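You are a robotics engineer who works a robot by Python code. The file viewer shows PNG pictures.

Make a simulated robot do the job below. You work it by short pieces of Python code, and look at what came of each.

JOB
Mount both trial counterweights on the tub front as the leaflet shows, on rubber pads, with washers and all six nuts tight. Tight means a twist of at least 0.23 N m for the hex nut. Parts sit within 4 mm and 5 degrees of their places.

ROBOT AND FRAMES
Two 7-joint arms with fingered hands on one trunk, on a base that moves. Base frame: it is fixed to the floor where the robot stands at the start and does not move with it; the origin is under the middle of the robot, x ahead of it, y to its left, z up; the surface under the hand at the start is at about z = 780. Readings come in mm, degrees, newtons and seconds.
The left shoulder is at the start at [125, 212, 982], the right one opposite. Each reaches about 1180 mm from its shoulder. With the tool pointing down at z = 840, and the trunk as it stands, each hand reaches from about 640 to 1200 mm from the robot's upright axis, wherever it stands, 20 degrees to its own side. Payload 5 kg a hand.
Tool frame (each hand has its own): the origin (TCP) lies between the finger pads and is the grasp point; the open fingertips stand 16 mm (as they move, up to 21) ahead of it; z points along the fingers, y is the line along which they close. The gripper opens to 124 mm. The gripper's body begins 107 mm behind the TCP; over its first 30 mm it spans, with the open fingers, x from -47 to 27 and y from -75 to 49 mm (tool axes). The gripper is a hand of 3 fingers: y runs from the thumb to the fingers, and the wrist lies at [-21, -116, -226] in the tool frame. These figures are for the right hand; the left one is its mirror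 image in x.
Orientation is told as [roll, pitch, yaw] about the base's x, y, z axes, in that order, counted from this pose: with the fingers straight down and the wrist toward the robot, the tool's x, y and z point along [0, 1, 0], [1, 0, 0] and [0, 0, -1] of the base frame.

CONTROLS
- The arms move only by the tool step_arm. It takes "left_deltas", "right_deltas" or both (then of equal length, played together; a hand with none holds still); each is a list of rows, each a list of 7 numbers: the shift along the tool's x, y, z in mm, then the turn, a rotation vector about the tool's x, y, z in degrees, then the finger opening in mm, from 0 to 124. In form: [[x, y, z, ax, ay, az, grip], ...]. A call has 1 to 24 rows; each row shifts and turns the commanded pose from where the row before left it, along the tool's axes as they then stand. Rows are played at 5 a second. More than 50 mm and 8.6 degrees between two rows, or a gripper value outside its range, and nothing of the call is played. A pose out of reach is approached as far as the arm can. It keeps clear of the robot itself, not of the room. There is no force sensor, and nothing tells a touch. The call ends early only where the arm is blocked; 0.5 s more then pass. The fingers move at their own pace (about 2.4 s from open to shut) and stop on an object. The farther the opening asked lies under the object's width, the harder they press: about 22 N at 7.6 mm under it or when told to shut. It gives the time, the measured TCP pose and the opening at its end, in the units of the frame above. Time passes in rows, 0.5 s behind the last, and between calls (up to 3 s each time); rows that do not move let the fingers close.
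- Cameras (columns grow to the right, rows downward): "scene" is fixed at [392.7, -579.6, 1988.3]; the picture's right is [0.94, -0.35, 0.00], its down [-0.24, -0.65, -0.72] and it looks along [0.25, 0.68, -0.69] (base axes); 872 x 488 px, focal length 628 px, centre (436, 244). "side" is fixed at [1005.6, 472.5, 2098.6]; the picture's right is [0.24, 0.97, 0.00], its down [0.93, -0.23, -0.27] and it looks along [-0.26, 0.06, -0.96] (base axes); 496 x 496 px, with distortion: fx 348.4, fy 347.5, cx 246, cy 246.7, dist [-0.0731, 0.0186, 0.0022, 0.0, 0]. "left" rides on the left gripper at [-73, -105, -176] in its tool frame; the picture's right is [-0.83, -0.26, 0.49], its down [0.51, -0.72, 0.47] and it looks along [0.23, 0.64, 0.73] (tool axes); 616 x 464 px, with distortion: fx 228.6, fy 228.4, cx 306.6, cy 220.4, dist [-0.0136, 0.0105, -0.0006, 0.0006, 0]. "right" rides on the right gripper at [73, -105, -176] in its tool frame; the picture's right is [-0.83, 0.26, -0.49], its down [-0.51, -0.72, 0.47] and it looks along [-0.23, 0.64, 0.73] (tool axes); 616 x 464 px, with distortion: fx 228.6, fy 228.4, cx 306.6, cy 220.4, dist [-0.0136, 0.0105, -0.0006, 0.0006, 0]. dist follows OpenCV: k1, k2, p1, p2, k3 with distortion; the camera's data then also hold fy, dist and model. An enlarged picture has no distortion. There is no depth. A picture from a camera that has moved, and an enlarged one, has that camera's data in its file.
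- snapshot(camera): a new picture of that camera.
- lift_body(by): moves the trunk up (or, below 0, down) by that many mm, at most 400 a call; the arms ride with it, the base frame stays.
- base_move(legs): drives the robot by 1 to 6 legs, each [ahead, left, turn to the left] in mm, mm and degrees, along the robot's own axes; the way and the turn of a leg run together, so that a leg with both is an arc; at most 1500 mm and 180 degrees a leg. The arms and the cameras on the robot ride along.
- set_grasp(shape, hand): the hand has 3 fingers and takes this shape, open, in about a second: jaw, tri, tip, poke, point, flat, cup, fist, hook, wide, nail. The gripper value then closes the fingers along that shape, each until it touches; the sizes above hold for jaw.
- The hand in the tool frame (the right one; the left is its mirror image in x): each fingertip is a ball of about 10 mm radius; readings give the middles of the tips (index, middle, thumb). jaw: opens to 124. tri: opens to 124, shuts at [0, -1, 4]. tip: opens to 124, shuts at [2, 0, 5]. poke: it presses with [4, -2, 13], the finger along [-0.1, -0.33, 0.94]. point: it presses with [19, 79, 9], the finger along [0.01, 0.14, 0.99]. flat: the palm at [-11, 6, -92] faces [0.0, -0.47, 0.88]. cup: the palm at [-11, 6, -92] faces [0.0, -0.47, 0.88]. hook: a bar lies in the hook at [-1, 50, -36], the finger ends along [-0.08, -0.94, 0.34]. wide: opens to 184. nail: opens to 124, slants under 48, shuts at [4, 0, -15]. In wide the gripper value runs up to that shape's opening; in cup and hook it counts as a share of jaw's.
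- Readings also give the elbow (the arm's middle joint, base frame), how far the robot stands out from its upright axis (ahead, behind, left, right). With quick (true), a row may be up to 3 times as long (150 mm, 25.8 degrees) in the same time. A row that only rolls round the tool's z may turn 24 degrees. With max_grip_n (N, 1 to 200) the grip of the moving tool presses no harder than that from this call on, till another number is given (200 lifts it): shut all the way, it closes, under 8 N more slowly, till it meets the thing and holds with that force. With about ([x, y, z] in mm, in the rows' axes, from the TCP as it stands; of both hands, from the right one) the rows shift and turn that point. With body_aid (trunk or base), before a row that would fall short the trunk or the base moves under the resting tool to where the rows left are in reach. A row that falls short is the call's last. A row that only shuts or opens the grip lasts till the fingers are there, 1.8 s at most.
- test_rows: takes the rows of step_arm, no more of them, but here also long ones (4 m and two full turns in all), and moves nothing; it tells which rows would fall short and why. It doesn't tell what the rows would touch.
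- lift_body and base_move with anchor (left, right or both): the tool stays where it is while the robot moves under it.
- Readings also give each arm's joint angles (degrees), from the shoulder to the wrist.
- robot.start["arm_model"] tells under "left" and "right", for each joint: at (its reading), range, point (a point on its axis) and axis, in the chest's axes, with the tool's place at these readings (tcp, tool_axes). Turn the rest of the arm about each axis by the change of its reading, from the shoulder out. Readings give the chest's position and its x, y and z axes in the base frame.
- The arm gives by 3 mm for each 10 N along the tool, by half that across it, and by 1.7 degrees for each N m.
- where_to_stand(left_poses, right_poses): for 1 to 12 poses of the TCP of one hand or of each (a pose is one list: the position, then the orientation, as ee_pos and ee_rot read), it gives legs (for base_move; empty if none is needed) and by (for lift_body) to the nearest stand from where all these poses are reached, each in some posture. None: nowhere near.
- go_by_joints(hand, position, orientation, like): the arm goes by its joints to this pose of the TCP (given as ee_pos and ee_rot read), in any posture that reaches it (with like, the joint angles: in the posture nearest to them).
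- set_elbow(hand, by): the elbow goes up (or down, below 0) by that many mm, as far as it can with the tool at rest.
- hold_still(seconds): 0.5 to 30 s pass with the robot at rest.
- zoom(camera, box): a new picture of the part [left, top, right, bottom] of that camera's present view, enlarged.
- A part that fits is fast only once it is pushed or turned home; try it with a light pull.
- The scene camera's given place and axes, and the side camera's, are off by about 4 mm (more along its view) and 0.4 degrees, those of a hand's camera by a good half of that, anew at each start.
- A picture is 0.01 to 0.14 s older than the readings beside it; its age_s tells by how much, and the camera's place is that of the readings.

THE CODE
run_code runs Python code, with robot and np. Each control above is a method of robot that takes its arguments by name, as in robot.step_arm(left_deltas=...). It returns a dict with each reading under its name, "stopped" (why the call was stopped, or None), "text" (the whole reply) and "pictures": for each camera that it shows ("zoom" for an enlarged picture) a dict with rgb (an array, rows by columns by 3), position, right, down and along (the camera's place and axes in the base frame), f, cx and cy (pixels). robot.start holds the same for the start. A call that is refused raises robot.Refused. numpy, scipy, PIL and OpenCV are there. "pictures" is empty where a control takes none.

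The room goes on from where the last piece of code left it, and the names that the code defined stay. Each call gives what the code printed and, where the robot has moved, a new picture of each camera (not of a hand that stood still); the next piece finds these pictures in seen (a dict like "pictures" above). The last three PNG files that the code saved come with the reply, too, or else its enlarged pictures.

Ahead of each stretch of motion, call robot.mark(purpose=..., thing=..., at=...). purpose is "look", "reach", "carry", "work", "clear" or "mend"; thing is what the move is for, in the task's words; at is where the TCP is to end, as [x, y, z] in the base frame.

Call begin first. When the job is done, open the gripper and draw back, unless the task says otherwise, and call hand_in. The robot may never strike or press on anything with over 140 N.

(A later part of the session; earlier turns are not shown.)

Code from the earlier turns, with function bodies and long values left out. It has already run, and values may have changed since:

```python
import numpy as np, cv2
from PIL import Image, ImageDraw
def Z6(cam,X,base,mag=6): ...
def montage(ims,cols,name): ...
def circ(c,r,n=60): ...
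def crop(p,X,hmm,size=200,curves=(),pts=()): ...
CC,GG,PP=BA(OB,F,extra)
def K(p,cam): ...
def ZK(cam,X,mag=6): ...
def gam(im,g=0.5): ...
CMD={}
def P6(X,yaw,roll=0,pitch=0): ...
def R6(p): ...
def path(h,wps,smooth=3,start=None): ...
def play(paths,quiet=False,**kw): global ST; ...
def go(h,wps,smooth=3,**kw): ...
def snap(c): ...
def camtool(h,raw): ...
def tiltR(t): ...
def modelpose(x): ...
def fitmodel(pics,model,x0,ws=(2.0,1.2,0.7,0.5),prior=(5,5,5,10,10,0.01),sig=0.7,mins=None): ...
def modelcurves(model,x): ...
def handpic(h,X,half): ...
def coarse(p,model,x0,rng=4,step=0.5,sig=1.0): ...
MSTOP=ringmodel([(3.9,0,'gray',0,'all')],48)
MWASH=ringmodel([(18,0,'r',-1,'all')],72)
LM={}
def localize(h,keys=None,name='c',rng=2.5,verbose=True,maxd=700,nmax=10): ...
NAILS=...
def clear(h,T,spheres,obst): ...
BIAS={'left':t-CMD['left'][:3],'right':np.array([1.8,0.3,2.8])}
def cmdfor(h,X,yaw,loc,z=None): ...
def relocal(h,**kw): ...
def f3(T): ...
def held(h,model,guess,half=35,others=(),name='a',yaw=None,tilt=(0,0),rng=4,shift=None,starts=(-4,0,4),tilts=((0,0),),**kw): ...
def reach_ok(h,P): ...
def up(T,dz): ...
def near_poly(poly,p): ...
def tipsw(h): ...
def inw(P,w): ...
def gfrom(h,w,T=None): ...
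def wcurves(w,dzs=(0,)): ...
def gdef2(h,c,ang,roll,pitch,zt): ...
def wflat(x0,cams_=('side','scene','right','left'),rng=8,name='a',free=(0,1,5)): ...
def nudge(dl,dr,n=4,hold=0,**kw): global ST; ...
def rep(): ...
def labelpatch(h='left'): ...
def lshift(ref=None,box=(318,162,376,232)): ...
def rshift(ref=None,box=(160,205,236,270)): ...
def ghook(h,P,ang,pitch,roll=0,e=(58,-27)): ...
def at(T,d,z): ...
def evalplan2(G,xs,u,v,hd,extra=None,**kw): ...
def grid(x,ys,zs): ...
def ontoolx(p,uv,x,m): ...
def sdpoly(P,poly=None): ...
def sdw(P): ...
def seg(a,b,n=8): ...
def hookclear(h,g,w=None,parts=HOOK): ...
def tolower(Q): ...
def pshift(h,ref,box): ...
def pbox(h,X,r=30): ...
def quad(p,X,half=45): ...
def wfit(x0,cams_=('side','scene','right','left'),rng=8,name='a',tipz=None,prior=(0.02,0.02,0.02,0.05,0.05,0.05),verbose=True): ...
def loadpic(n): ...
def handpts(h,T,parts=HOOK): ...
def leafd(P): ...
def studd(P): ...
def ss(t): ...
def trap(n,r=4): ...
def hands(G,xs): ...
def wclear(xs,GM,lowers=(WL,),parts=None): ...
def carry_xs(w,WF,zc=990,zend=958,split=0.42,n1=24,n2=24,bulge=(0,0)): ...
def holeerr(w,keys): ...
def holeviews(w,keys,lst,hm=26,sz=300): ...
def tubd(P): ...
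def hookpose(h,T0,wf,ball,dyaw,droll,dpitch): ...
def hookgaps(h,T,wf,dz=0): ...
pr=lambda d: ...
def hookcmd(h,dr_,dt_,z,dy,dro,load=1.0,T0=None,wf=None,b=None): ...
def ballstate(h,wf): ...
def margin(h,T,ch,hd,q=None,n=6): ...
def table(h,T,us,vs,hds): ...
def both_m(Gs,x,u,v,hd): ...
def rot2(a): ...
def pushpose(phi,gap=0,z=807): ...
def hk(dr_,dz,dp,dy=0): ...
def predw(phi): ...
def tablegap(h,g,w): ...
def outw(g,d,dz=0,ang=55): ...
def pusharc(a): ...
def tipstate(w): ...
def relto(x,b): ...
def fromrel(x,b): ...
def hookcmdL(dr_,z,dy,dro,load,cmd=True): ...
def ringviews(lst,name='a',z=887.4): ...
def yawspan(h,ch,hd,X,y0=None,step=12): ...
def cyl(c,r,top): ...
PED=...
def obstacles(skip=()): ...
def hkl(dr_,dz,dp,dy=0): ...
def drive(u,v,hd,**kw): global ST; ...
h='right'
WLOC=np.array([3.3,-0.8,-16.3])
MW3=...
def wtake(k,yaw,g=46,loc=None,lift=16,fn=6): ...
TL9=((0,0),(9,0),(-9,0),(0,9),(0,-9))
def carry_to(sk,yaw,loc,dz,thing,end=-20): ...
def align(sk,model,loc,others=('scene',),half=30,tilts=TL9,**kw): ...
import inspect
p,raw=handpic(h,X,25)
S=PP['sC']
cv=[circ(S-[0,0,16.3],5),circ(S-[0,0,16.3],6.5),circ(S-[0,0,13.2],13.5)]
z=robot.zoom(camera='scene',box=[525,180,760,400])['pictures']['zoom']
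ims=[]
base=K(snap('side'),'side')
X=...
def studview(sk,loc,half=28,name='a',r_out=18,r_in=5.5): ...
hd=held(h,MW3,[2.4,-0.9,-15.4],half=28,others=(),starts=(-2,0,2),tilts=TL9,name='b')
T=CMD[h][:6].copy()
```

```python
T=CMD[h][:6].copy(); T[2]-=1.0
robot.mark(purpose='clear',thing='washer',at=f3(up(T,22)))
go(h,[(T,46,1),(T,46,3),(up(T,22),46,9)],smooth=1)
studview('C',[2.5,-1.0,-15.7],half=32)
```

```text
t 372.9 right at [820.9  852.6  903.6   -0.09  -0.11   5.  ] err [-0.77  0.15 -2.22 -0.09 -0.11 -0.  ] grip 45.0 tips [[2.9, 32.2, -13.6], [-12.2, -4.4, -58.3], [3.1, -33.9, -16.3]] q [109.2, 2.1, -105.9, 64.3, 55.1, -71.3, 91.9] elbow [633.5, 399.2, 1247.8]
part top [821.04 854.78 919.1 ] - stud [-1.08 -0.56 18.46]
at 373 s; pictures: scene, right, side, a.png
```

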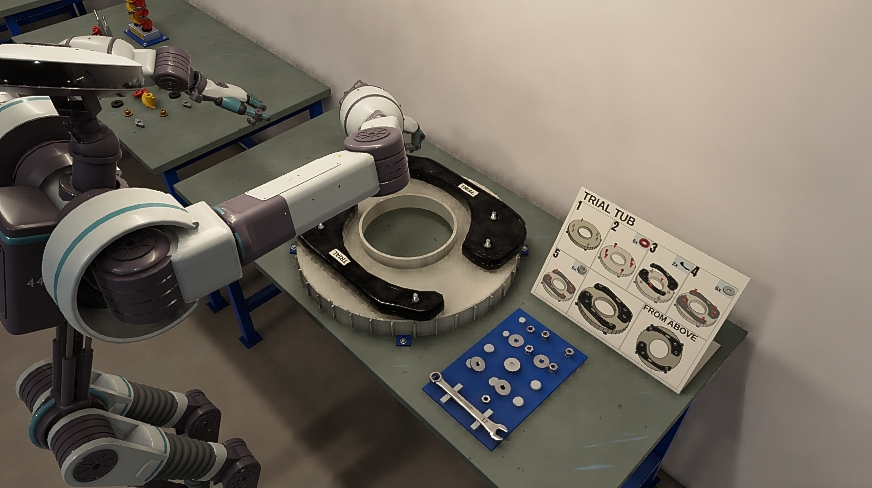

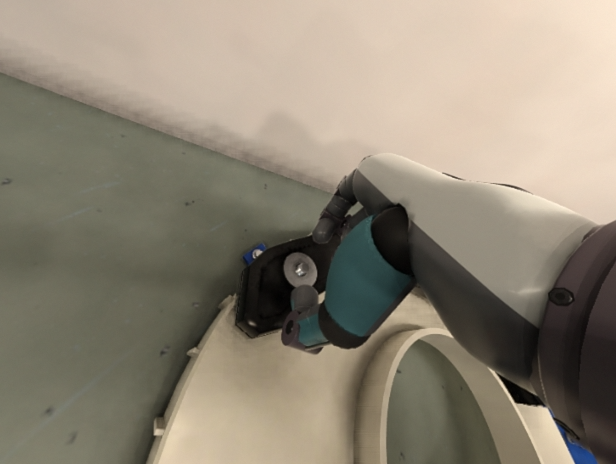

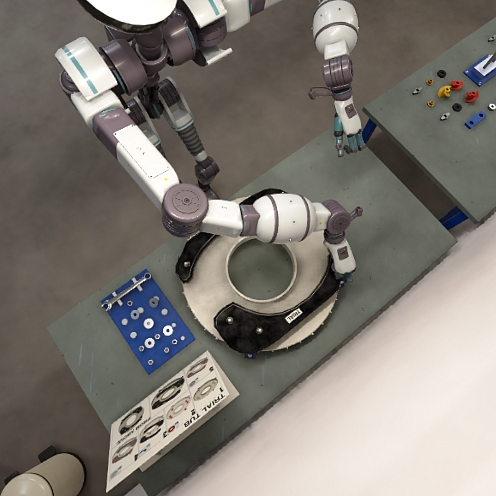

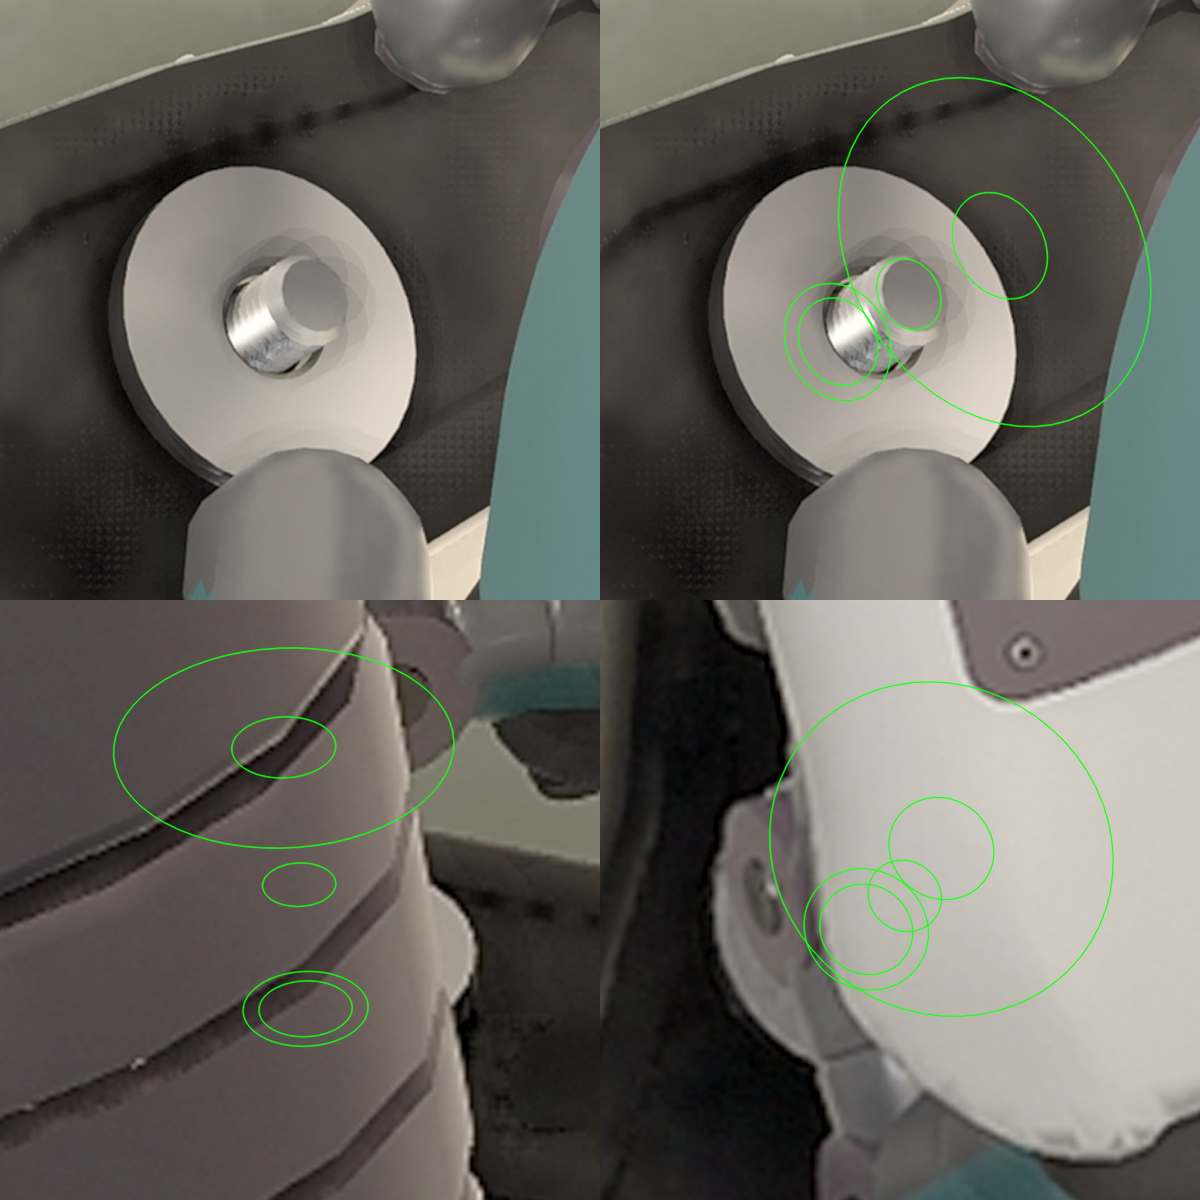

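```python
def seated(sk,name='a',z=891.2,cams=None):
    S=PP['s'+sk]; X=np.r_[S[:2],z]
    p,raw=handpic(h,X+[0,0,4],28)
    y0,_=coarse(p,MSTOP,np.r_[S,0,0,0],3,step=0.35); y,fr=fitmodel([p],MSTOP,y0,ws=(0.9,0.6,0.5),prior=(5,5,0.001,0.001,0.001,0.001))
    d=y[:3]-S
    x0,_=coarse(p,MW3,np.r_[X+d,0,0,0],3); x,f2=fitmodel([p],MW3,x0,ws=(1.5,1.0,0.7,0.5),prior=(0.7,0.7,5,10,10,0.01))
    print('stud shift',d.round(2),round(fr,2),'washer - stud',(x[:3]-y[:3]).round(2),'tilt',x[3:5].round(1),round(f2,2))
    montage([gam(crop(p,x[:3],28,500,modelcurves(MW3,x)+modelcurves(MSTOP,y))[0],0.7)],1,name)
    return x,y
x,y=seated('C')
# tray washers from the fixed cameras
bs={c:K(snap(c),c) for c in('scene','side')}
res={}; ims=[]
for k,g,tl in(('w0',[772,178,793],None),('w5',[799.3,100.1,793],None),('w2',PP['w2'],0),('w3',PP['w3'],0),('w4',PP['w4'],0)):
    X=np.array(g,float); pics=[K(Z6(c,X,bs[c],6),c) for c in bs]; best=None
    for t0 in ([(0,0)] if tl==0 else [(a,b) for a in(-22,0,22) for b in(-22,0,22)]):
        x0,_=coarse(pics[1],MW3,np.r_[X,t0,0],5); x,fr=fitmodel(pics,MW3,x0,ws=(2.5,2.0,1.5,1.2,1.0,0.7),prior=(5,5,5,20,20,0.01))
        if best is None or fr>best[1]: best=(x,fr)
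    res[k]=best[0]; print(k,best[0].round(1),round(best[1],2))
    ims+=[gam(crop(q,best[0][:3],32,300,modelcurves(MW3,best[0]))[0],0.8) for q in pics]
montage(ims,4,'b')
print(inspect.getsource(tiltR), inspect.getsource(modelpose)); print(NAILS); print(PED)
```

```text
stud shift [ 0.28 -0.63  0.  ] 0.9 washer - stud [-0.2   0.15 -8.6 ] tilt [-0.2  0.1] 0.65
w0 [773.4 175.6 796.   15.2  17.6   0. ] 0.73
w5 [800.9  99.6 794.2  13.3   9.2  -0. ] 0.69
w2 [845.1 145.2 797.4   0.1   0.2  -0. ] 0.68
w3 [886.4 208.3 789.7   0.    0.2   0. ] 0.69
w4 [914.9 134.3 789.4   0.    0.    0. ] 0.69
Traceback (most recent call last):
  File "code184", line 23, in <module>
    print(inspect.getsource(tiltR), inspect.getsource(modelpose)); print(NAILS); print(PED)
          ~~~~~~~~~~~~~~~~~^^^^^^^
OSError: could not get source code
at 373 s; pictures: a.png, b.png
```

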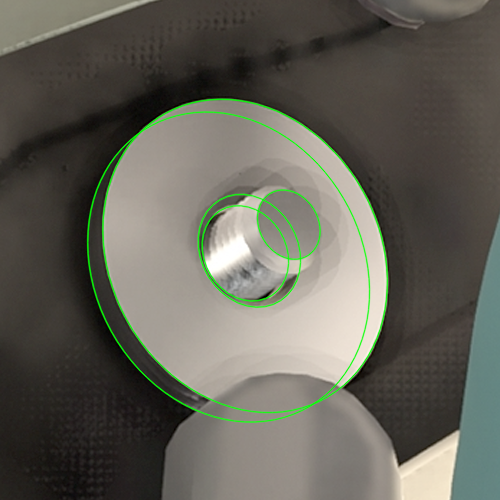

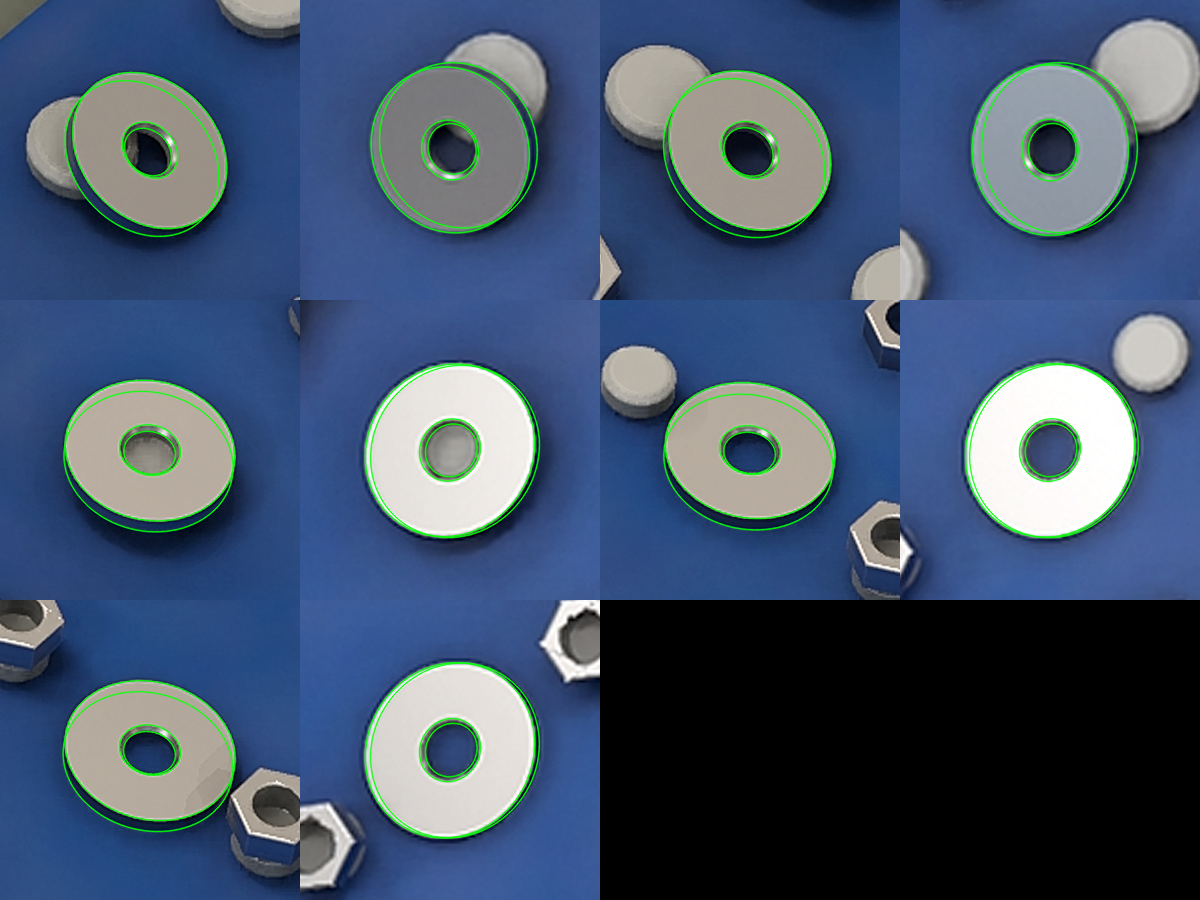

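```python
PP['w0']=res['w0'][:3].copy(); PP['w5']=res['w5'][:3].copy(); WT={'w0':res['w0'][3:5].copy(),'w5':res['w5'][3:5].copy()}
print(NAILS); print(PED)
def addwashLM(sk,z=892.0):
    LM['u'+sk]=(np.r_[PP['s'+sk][:2],z],MWASH,24)
def to_tray(k,yaw,loc,g,hover=20,thing='washer',T=None,via=()):
    G=cmdfor(h,PP[k],yaw,loc) if T is None else T
    robot.mark(purpose='reach',thing=thing,at=f3(G))
    A=CMD[h][:6].copy(); dxy=G[:2]-A[:2]; L=np.linalg.norm(dxy); e=dxy/L; zc=924
    def mid(s,z):
        Q=A+(G-A)*s/L; Q[2]=z; return Q
    wps=[(mid(22,zc),g,30)]+[(v,g,48) for v in via]+[(mid(L-70,zc-4),g,48),(mid(L-12,G[2]+hover+45),g,36),(up(G,hover),g,18)]
    P=path(h,wps); reach_ok(h,P); play({h:P})
BIAS[h]=np.array([0.8,0.3,-0.6])
print(clear(h,cmdfor(h,PP['w2'],-15,WLOC),NAILS,obstacles(('w2','p2'))))
to_tray('w2',-15,WLOC,46)
t,R=relocal(h,nmax=10,maxd=420)
```

```text
[(3, -35, -15, 10), (0, -50, -19, 11), (0, -64, -24, 14), (-3, -62, -45, 14), (-5, -60, -65, 19), (-10, -45, -90, 26), (3, 34, -14, 10), (2, 52, -30, 13), (3, 68, -55, 14), (5, 58, -80, 14), (5, 50, -100, 16), (-14, 20, -40, 13), (-15, 48, -45, 14), (-18, 52, -75, 14), (-20, 50, -100, 16)]
{'p0': ((766, 186), 12), 'p1': (array([817.11, 209.38]), 12), 'p2': (array([845.06, 145.14]), 12), 'p5': ((790.5, 123), 12), 'd0': ((818.3, 57.8), 12), 'd1': ((873, 82), 12), 'd2': ((872, 234), 8), 'd3': ((927, 257.5), 8), 'qn1': (array([900.03, 169.18]), 8), 'qn2': (array([927.99, 105.05]), 8), 'qn4': (array([955.04, 193.1 ]), 8), 'qn5': (array([982.9 , 128.96]), 8)}
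(np.float64(-4.1), 'w0', (0, -64, -24))
t 377.7 right at [843.8  141.6  802.1   -0.17   0.15 -14.9 ] err [-0.38  0.16  0.35 -0.17  0.15  0.1 ] grip 45.0 tips [[3.7, 33.6, -14.3], [-12.8, -5.0, -56.7], [3.1, -33.9, -16.3]] q [108.3, 75.1, -119.4, 109.9, 32.8, -58.2, 99.8] elbow [517.3, -164.0, 1264.0]
localize right shift [0.38 0.09 0.92] +- [0.14 0.1  0.18] {'w2': 0.7, 'w3': 0.3, 'n1': 0.4, 'n0': 0.9, 'n3': 0.3, 'w4': 0.7, 'n4': 0.5, 'n5': 0.6} tool [843.53 141.66 802.04] -cmd [-0.65  0.22  0.29]
at 378 s; pictures: scene, right, side, c.png
```

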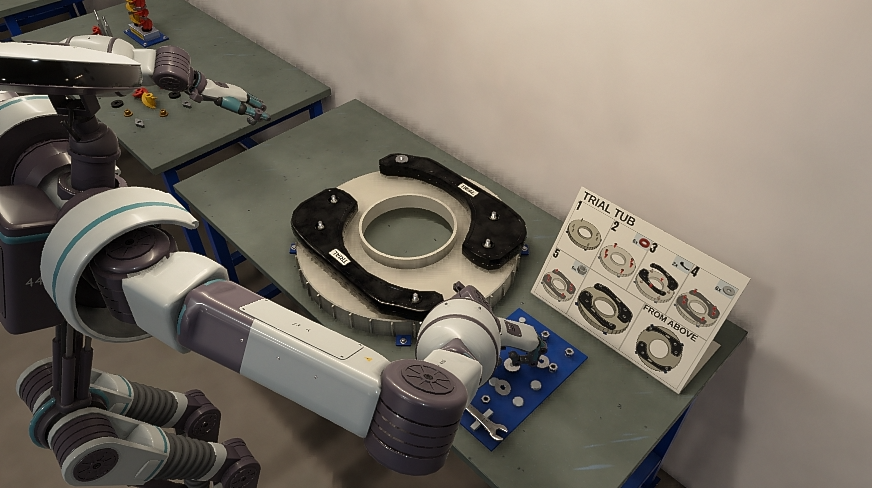

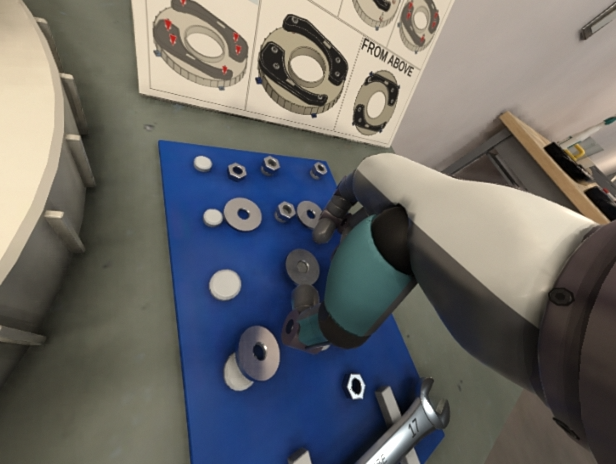

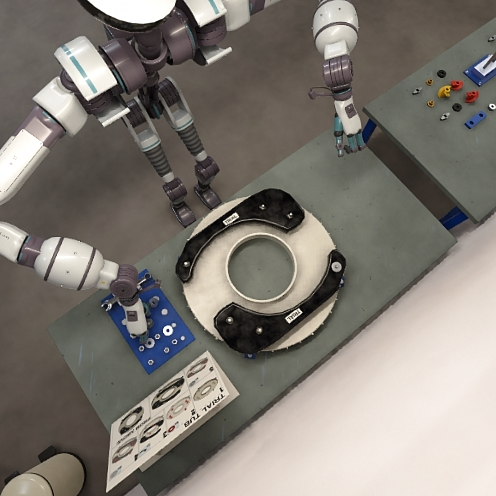

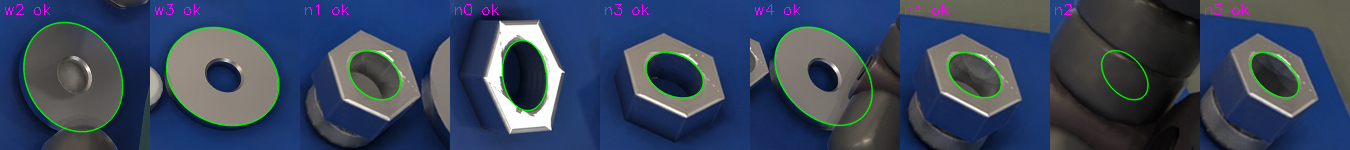

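```python
def disc(c,t,r=18,th=4):
    R=tiltR(*t) if False else None
    n=wnormal(t); c=np.array(c,float)
    def f(X):
        d=X-c; z=d@n; rho=np.linalg.norm(d-z*n); dz=max(z,-th-z); dr=rho-r
        return np.hypot(max(dz,0),max(dr,0))+min(max(dz,dr),0)
    return f
def wnormal(t):
    cv=modelcurves(MWASH,np.r_[0,0,0,t,0])[0]; cv=np.array(cv); cv=cv[np.isfinite(cv).all(1)]
    n=np.linalg.svd(cv-cv.mean(0))[2][2]; return n*np.sign(n[2])
for k in WT: n=wnormal(WT[k]); print(k,n,'tilt',np.degrees(np.arccos(n[2])),'low edge toward',np.degrees(np.arctan2(n[1],n[0])))
_obs0=obstacles
def obstacles2(skip=()):
    o=_obs0(skip)
    for k in WT:
        if k in o: o[k]=disc(PP[k],WT[k])
    return o
for y in range(-24,16,3): print(y,clear(h,P6(cmdfor(h,PP['w2'],y,WLOC)[:3]+BIAS[h],y),NAILS,obstacles2(('w2','p2'))))
```

```text
w0 [ 0.3  -0.26  0.92] tilt 23.284326363061364 low edge toward -40.8359601454547
w5 [ 0.16 -0.23  0.96] tilt 16.1591815288069 low edge toward -55.30386957186078
-24 (np.float64(0.2), 'w0', (0, -64, -24))
-21 (np.float64(0.6), 'w0', (0, -64, -24))
-18 (np.float64(1.2), 'w0', (0, -64, -24))
-15 (np.float64(1.8), 'w0', (0, -64, -24))
-12 (np.float64(2.4), 'w0', (0, -64, -24))
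-9 (np.float64(3.4), 'w0', (0, -64, -24))
-6 (np.float64(3.2), 'p5', (0, -50, -19))
-3 (np.float64(1.1), 'p5', (0, -50, -19))
0 (np.float64(-0.9), 'p5', (0, -50, -19))
3 (np.float64(-2.6), 'p5', (0, -50, -19))
6 (np.float64(-3.7), 'p5', (0, -50, -19))
9 (np.float64(-4.3), 'p5', (0, -50, -19))
12 (np.float64(-4.4), 'p5', (0, -50, -19))
15 (np.float64(-4.4), 'p5', (0, -50, -19))
at 378 s; pictures: none, as the robot has not moved
```

```python
wtake('w2',-9)
hd=held(h,MW3,[2.8,-0.9,-15.8],half=28,others=('scene',),starts=(-2,0,2),tilts=TL9,name='a')
```

```text
err at bottom [-0.5  0.7  0.7  0.   0.   0. ] width 28.4 [[5.4, 23.1, -13.8], [-13.7, -5.1, -63.5], [2.7, -25.8, -16.9]]
t 381.5 right at [844.8 140.5 797.7   0.    0.   -9. ] err [-1.18 -1.04  0.85  0.    0.    0.  ] grip 27.7 tips [[5.4, 23.1, -13.8], [-13.6, -3.5, -70.7], [3.1, -25.8, -15.4]] q [107.4, 76.2, -118.9, 109.2, 31.9, -53.3, 94.8] elbow [507.5, -168.4, 1257.9]
held: tool [  3.23  -2.07 -16.32] tilt [-0.93  4.16] yaw 0.0 fit 0.36
at 382 s; pictures: scene, right, side, a.png
```

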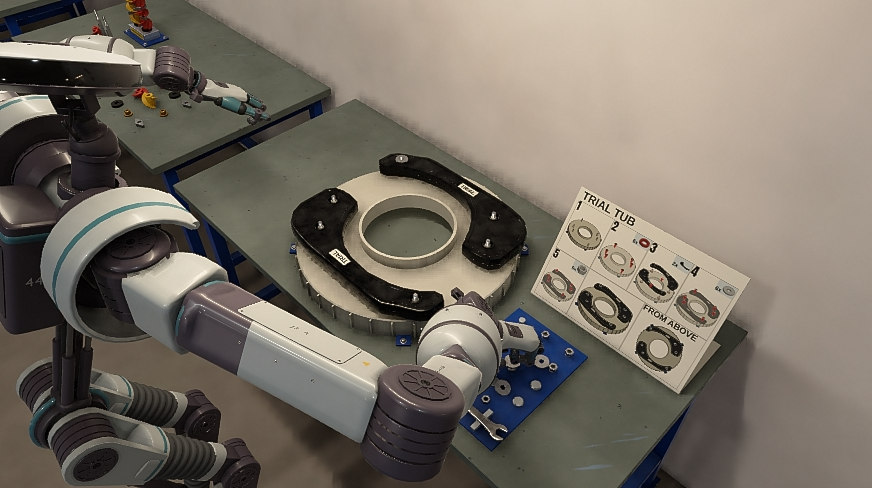

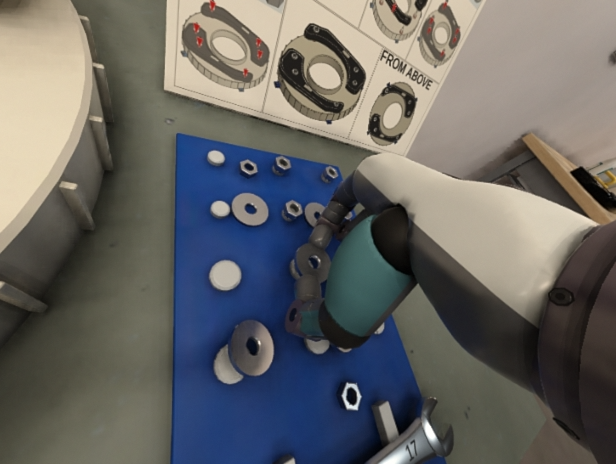

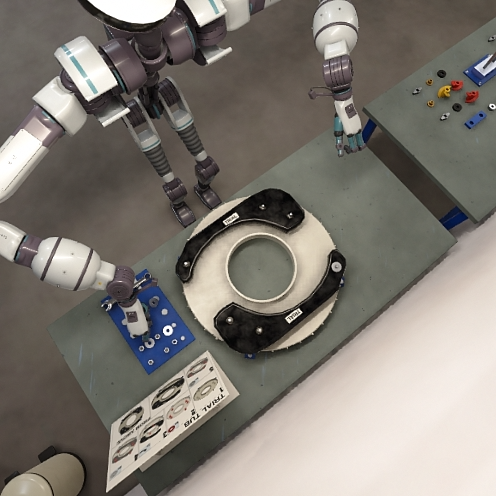

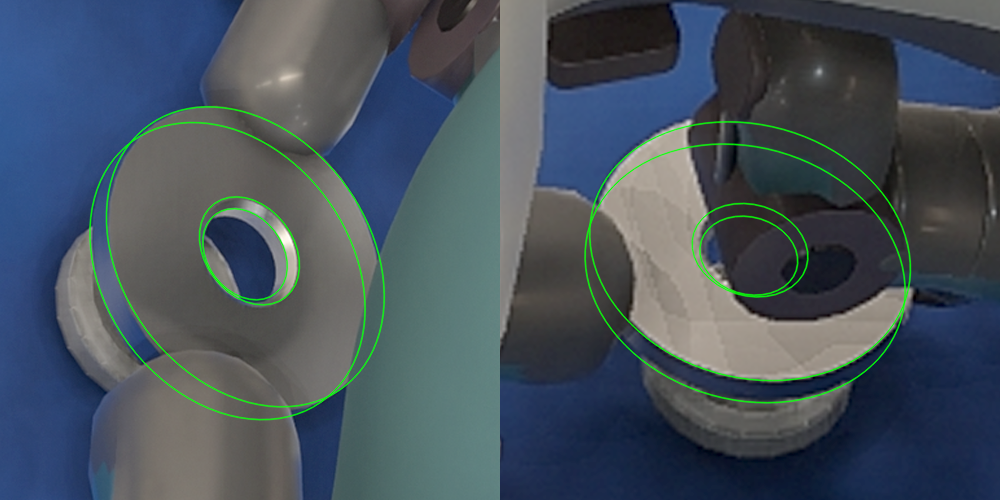

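```python
addwashLM('C')
loc=np.array([3.2,-1.8,-16.0])
BIAS[h]=np.array([0.3,0.0,-0.6])
def carry_to(sk,yaw,loc,dz,thing,end=-8,T=None):
    X=PP['s'+sk]; T=cmdfor(h,X+[0,0,dz],yaw,loc) if T is None else T
    robot.mark(purpose='carry',thing=thing,at=f3(up(T,end)))
    A=CMD[h][:6].copy(); dxy=T[:2]-A[:2]; L=np.linalg.norm(dxy); e=dxy/L; zc=max(T[2]+8,922)
    def mid(s,z):
        Q=A+(T-A)*s/L; Q[2]=z; return Q
    B=mid(6,868); Cc=mid(min(60,L*0.35),zc); D=mid(L-35,zc); E=up(T,11); via=[]
    if sk in 'AB':
        V=mid(L/2,zc); V[:2]+=[55,25]; via=[(V,0,45)]
    P=path(h,[(B,0,28),(Cc,0,38)]+via+[(D,0,45),(E,0,18),(T,0,7)]); reach_ok(h,P); play({h:P})
carry_to('B',12,loc,8,'washer')
studview('B',loc)
hd=held(h,MW3,loc,half=28,others=(),starts=(-2,0,2),tilts=TL9,name='b'); print(hd['x'][:3]-PP['sB'])
t,R,d=localize(h,nmax=12,maxd=560)
```

```text
t 389.0 right at [595.4  746.4  893.7   -0.12   0.08  11.9 ] err [ 0.84 -0.33  0.47 -0.12  0.08 -0.1 ] grip 27.6 tips [[5.4, 23.1, -13.8], [-13.6, -3.5, -70.7], [3.1, -25.8, -15.4]] q [109.9, 12.2, -108.0, 107.3, 46.7, -87.0, 114.2] elbow [663.1, 317.3, 1252.2]
part top [593.18 750.12 910.23] - stud [0.75 0.64 9.59]
held: tool [  2.54  -1.27 -14.78] tilt [0.26 0.99] yaw -0.0 fit 0.67
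[1.4  0.1  8.37]
localize right shift [1.12 2.13 0.46] +- [0.19 0.14 0.19] {'sA': 0.2, 'sC': 0.9, 'uC': 1.0} tool [596.71 749.46 894.69] -cmd [2.15 2.73 1.46]
at 389 s; pictures: scene, right, side, a.png, b.png, c.png
```

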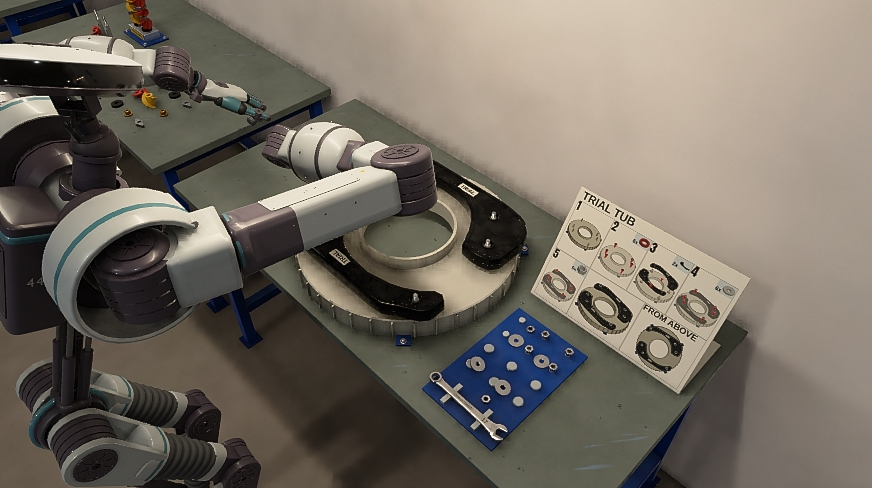

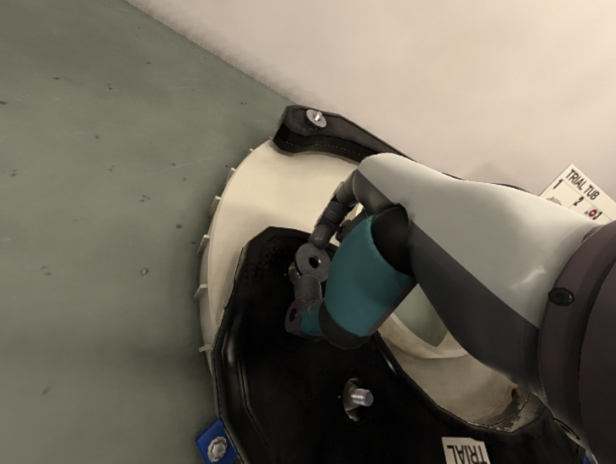

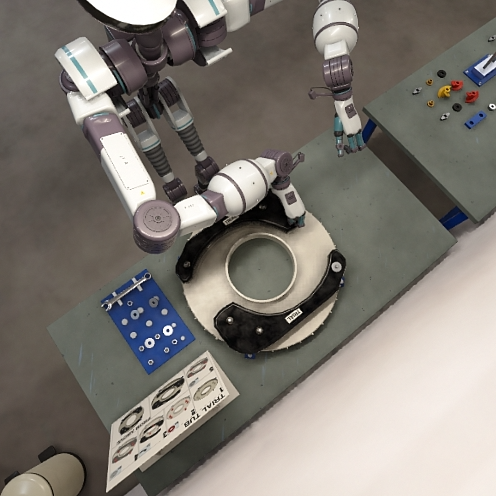

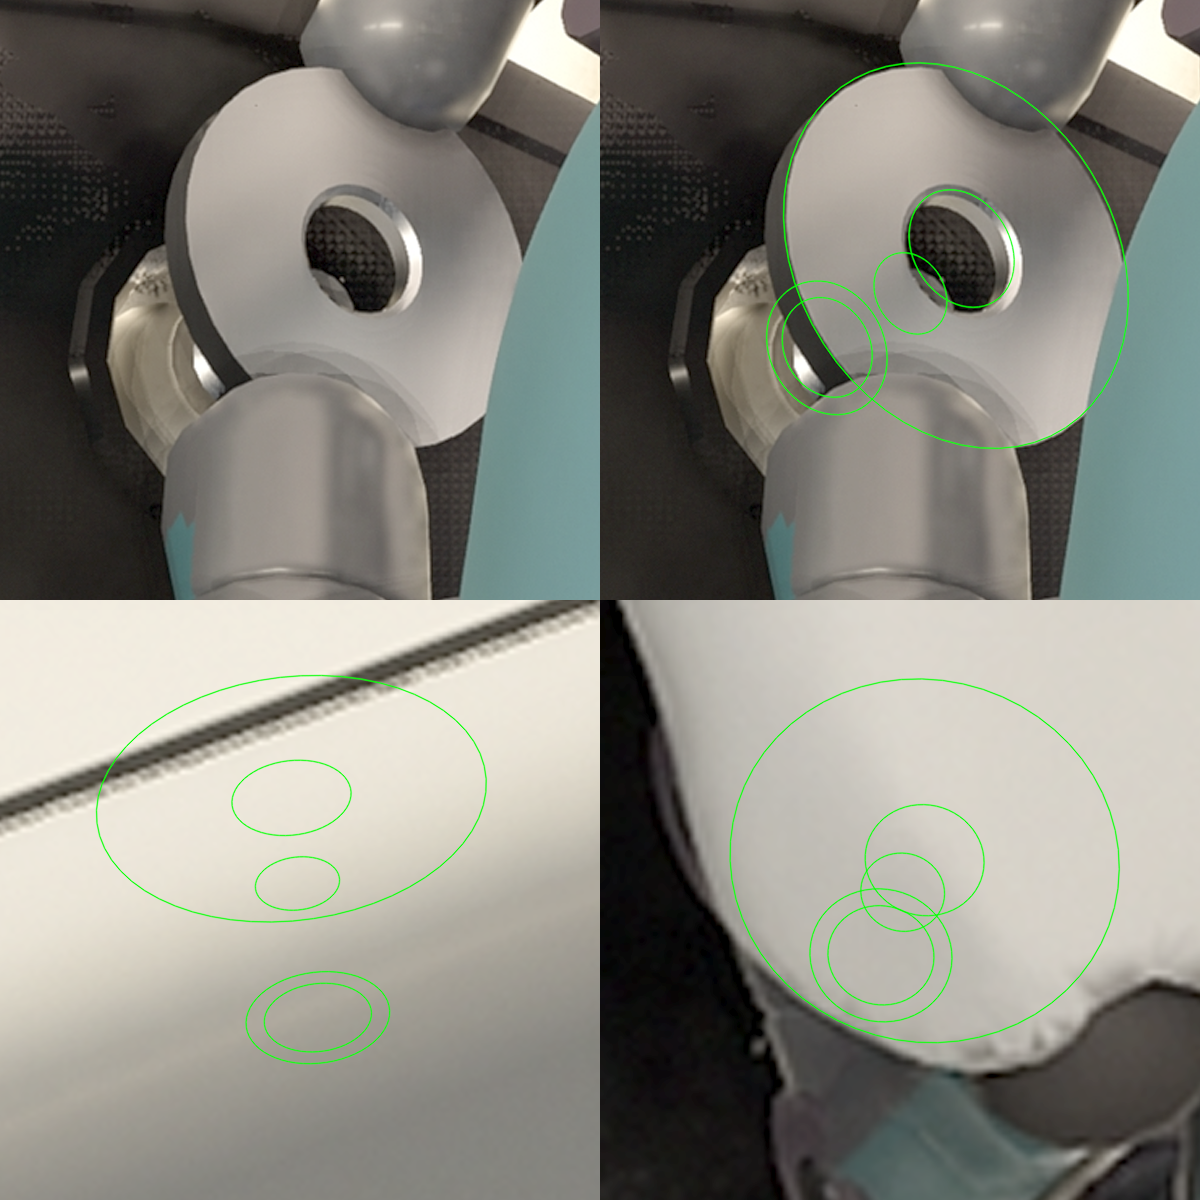

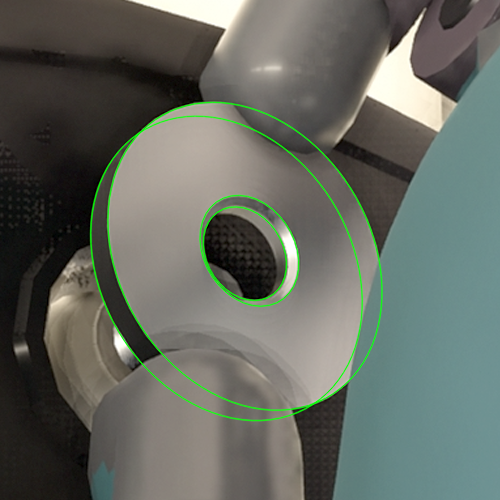

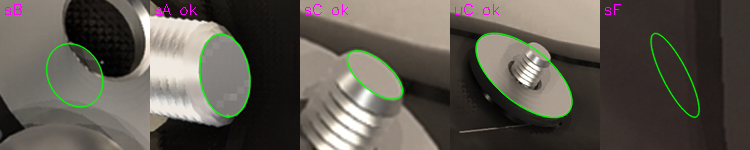

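```python
def lower_on(off,zend,slow=4):
    T=CMD[h][:6].copy(); T[:2]-=off[:2]; A=up(T,-max(0,off[2]-7)); B=up(T,-(off[2]-zend))
    go(h,[(A,0,5),(A,0,1),(B,0,slow)],smooth=1)
lower_on(np.array([2.3,2.0,8.9]),-1.2)
studview('B',hd['loc'])
```

```text
t 390.3 right at [592.2  744.6  883.5   -0.22   0.06  11.9 ] err [-0.06 -0.13  0.37 -0.22  0.06 -0.1 ] grip 27.8 tips [[5.0, 23.3, -15.9], [-13.6, -3.5, -70.7], [2.9, -25.2, -17.0]] q [109.0, 12.1, -108.4, 107.3, 45.7, -87.0, 114.6] elbow [660.0, 318.4, 1242.5]
part top [591.67 748.06 898.07] - stud [-0.77 -1.42 -2.56]
at 390 s; pictures: scene, right, side, a.png
```

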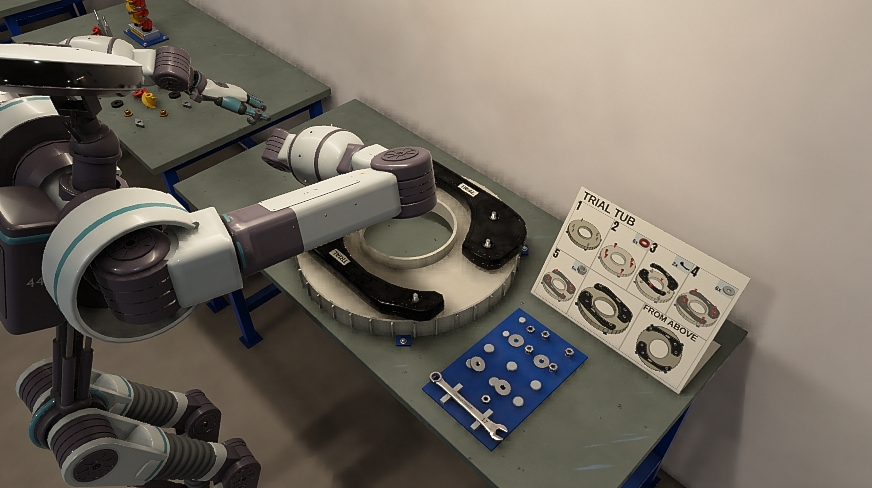

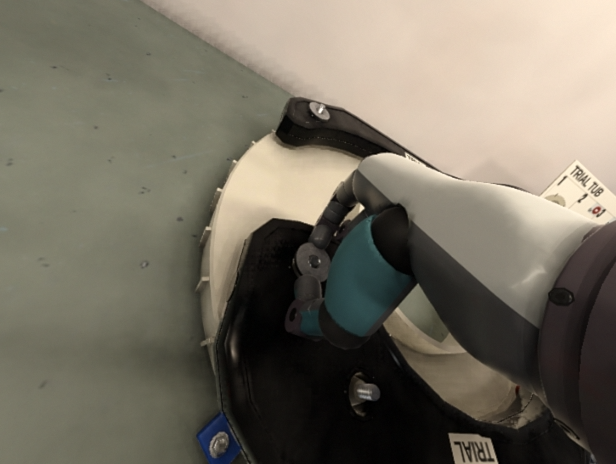

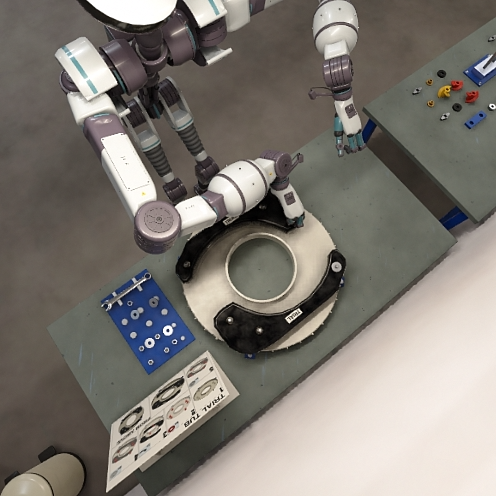

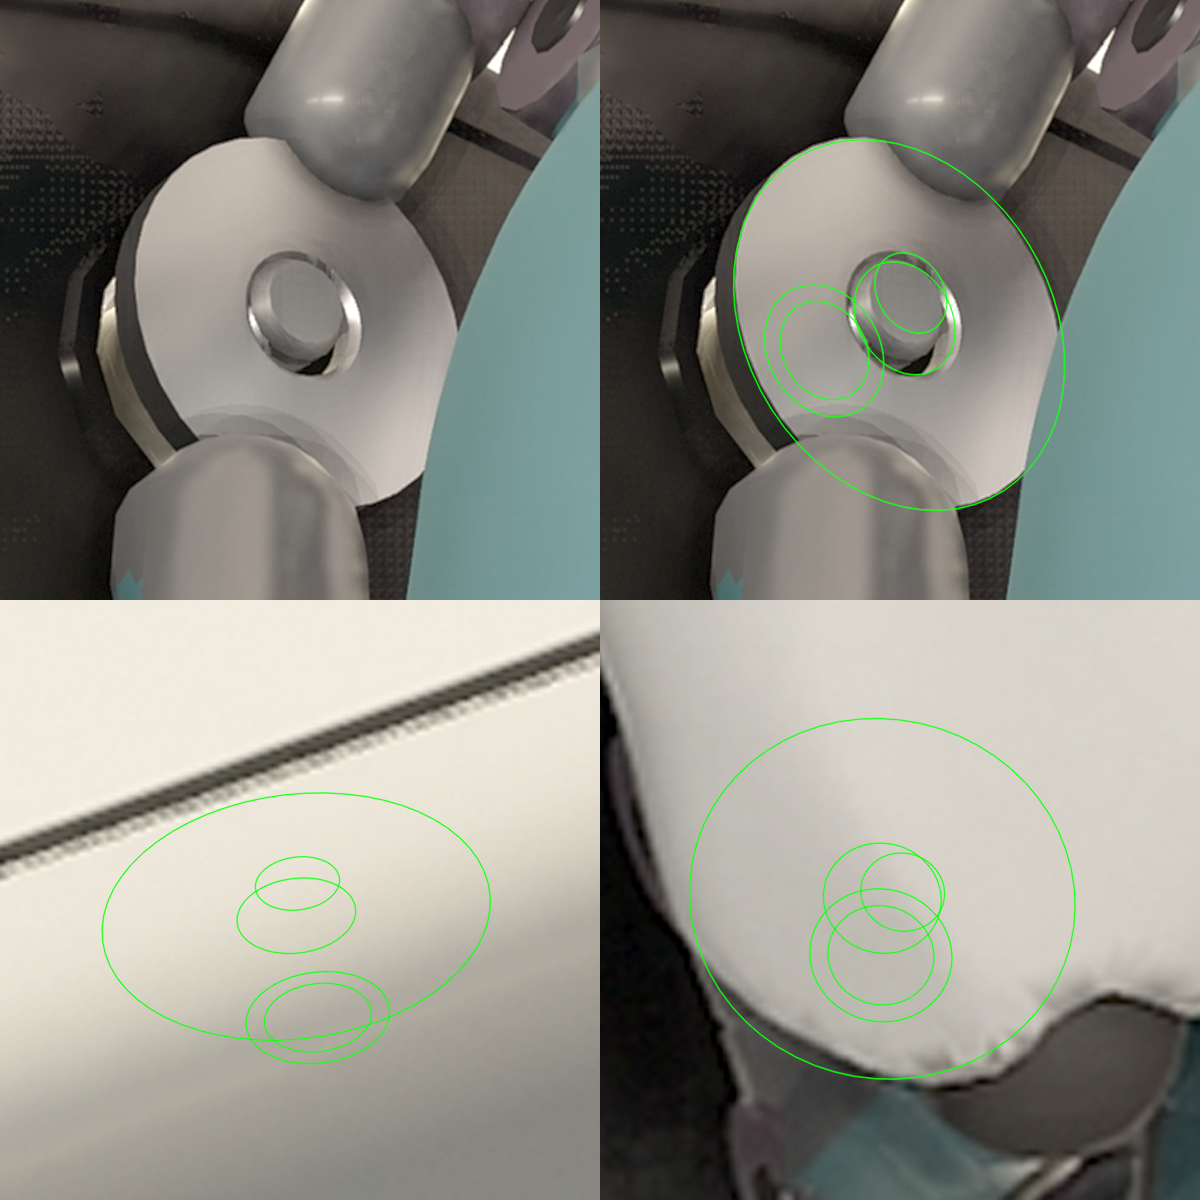

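```python
FLOC=np.array([3.3,-0.6,-8.6])
for k in('w3','w4'):
    out=[]
    for y in range(-60,100,6):
        T=P6(PP[k],y); T[:3]=PP[k]-R6(T)@FLOC
        c=clear(h,T,NAILS,obstacles2((k,))); out.append((y,float(c[0]),c[1]))
    print(k,[o for o in out if o[1]>-1])
for k in('w0','w5'):
    out=[]
    for y in range(-60,100,6):
        T=P6(PP[k],y); T[:3]=PP[k]-R6(T)@[3.3,-0.8,-15]
        c=clear(h,T,NAILS,obstacles2((k,))); out.append((y,float(c[0]),c[1]))
    print(k,[o for o in out if o[1]>-1])
```

```text
w3 [(-30, -0.1, 'd2'), (-24, 2.5, 'n4'), (42, -0.8, 'p2'), (66, -0.6, 'p2'), (72, 3.3, 'p2'), (78, 1.2, 'n1')]
w4 [(-30, 0.5, 'n2'), (6, -0.4, 'n5'), (12, 2.5, 'n5'), (18, 6.4, 'n5'), (24, 5.4, 'd1'), (30, 0.5, 'd1'), (66, 0.1, 'd1'), (72, 3.8, 'n2'), (78, 0.6, 'n2')]
w0 [(-60, -0.2, 'p0'), (-54, -0.3, 'p0'), (-48, -0.1, 'p0'), (-42, 0.2, 'p0'), (-36, 0.8, 'p0'), (-30, 1.5, 'p0'), (-24, 2.4, 'p0'), (-18, 3.4, 'p0'), (-12, 4.5, 'p0'), (-6, 5.8, 'p0'), (0, 7.0, 'p0'), (6, 2.5, 'rest1'), (48, -0.1, 'p1'), (54, 1.8, 'p1'), (60, 4.4, 'p1'), (66, 7.4, 'p1'), (72, 7.0, 'n0'), (78, 3.0, 'p5')]
w5 [(-24, 1.2, 'p5'), (-18, 3.8, 'p5'), (-12, -0.2, 'n0'), (60, 3.4, 'p2'), (66, 4.1, 'p5'), (72, 1.5, 'p5')]
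at 390 s; pictures: none, as the robot has not moved
```

```python
def release(thing,g=46,lift=20):
    T=CMD[h][:6].copy(); robot.mark(purpose='clear',thing=thing,at=f3(up(T,lift)))
    go(h,[(T,g,1),(T,g,3),(up(T,lift),g,14)],smooth=1,quiet=True)
release('washer')
x,y=seated('B',name='b')
assert -9.6<x[2]-y[2]<-7.5
addwashLM('B')
BIAS[h]=np.array([-0.5,0.2,0.3])
def to_tray(k,yaw,loc,g,hover=20,thing='washer',T=None):
    G=cmdfor(h,PP[k],yaw,loc) if T is None else T
    robot.mark(purpose='reach',thing=thing,at=f3(G))
    A=CMD[h][:6].copy(); dxy=G[:2]-A[:2]; L=np.linalg.norm(dxy); zc=924
    def mid(s,z):
        Q=A+(G-A)*s/L; Q[2]=z; return Q
    via=[]
    if A[0]<650 and A[1]>600:
        V=mid(L*0.45,zc); V[:2]+=[45,20]; via=[(V,g,48)]
    wps=[(mid(22,zc),g,30)]+via+[(mid(L-70,zc-4),g,48),(mid(L-12,G[2]+hover+45),g,36),(up(G,hover),g,18)]
    P=path(h,wps); reach_ok(h,P); play({h:P})
to_tray('w4',20,FLOC,46,hover=22)
t,R=relocal(h,nmax=10,maxd=420)
```

```text
stud shift [-1.36  0.09  0.  ] 0.73 washer - stud [ -0.03  -0.53 -10.09] tilt [ 0. -0.] 0.63
Traceback (most recent call last):
  File "code191", line 7, in <module>
    assert -9.6<x[2]-y[2]<-7.5
           ^^^^^^^^^^^^^^^^^^^
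AssertionError
at 393 s; pictures: scene, right, side, b.png
```

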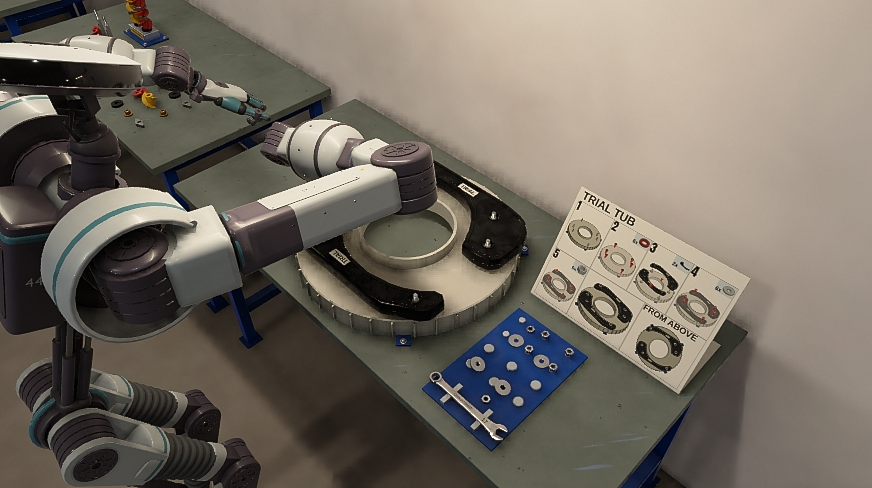

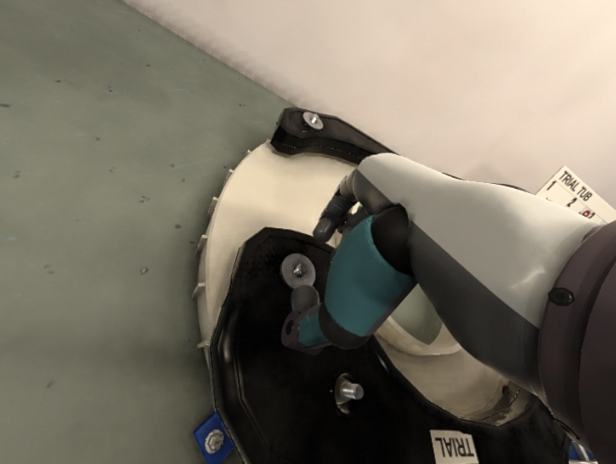

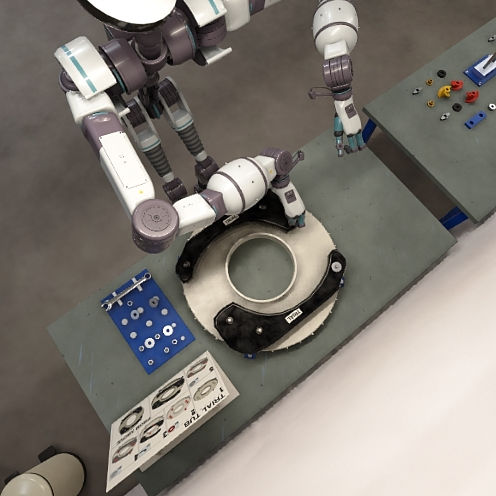

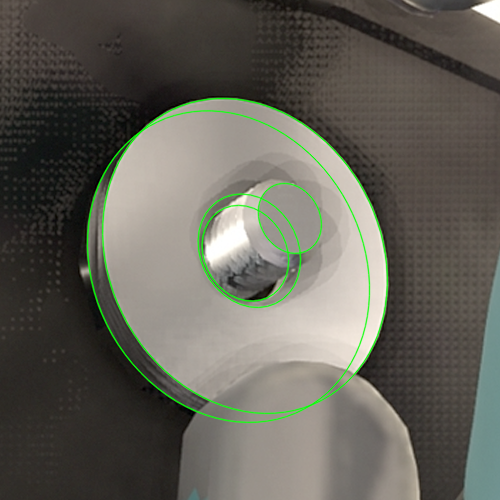

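```python
addwashLM('B',891.0)
BIAS[h]=np.array([-0.5,0.2,0.3])
def to_tray(k,yaw,loc,g,hover=20,thing='washer',T=None):
    G=cmdfor(h,PP[k],yaw,loc) if T is None else T
    robot.mark(purpose='reach',thing=thing,at=f3(G))
    A=CMD[h][:6].copy(); dxy=G[:2]-A[:2]; L=np.linalg.norm(dxy); zc=924
    def mid(s,z):
        Q=A+(G-A)*s/L; Q[2]=z; return Q
    via=[]
    if A[0]<650 and A[1]>600:
        V=mid(L*0.45,zc); V[:2]+=[45,20]; via=[(V,g,48)]
    wps=[(mid(22,zc),g,30)]+via+[(mid(L-70,zc-4),g,48),(mid(L-12,G[2]+hover+45),g,36),(up(G,hover),g,18)]
    P=path(h,wps); reach_ok(h,P); play({h:P})
to_tray('w4',20,FLOC,46,hover=22)
t,R=relocal(h,nmax=10,maxd=420)
bs={c:K(snap(c),c) for c in('scene','side')}
def stereo_washer(sk):
    X=np.r_[PP['s'+sk][:2],891.3]; S=PP['s'+sk]; pics=[K(Z6(c,X,bs[c],6),c) for c in bs]
    x,fr=fitmodel(pics,MWASH,np.r_[X,0,0,0],ws=(2.5,2.0,1.5,1.0,0.7),prior=(5,5,5,10,10,0.01))
    y,f2=fitmodel(pics,MSTOP,np.r_[S,0,0,0],ws=(1.2,0.9,0.7),prior=(3,3,3,0.001,0.001,0.001))
    print(sk,'washer',x.round(1),round(fr,2),'stud',y[:3].round(1),round(f2,2),'diff',(x[:3]-y[:3]).round(1))
    return [gam(crop(q,X,28,300,modelcurves(MWASH,x)+modelcurves(MSTOP,y))[0],0.7) for q in pics]
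montage(stereo_washer('B')+stereo_washer('C'),4,'b')
```

```text
t 397.7 right at [914.8  130.3  804.4   -0.29   0.21  19.9 ] err [-2.28 -0.87  1.85 -0.29  0.21 -0.1 ] grip 46.9 tips [[2.9, 33.1, -13.9], [-13.0, -4.0, -56.9], [3.4, -34.4, -16.8]] q [114.1, 74.6, -124.1, 95.0, 54.2, -27.0, 49.7] elbow [525.6, -159.7, 1268.0]
localize right shift [ 0.02 -0.25 -0.27] +- [0.25 0.09 0.36] {'n1': 0.3, 'w3': 0.5, 'w4': 0.5, 'n3': 0.5, 'n4': 0.3} tool [914.71 131.6  804.07] -cmd [-2.37  0.43  1.53]
B washer [591.8 749.3 891.4   0.2   0.2   0. ] 0.93 stud [592.5 749.4 900.8] 0.79 diff [-0.7 -0.1 -9.3]
C washer [822.5 855.2 891.3  -0.    0.2   0. ] 0.93 stud [822.4 855.2 900.7] 0.73 diff [ 0.1 -0.  -9.4]
at 398 s; pictures: scene, right, side, c.png, b.png
```

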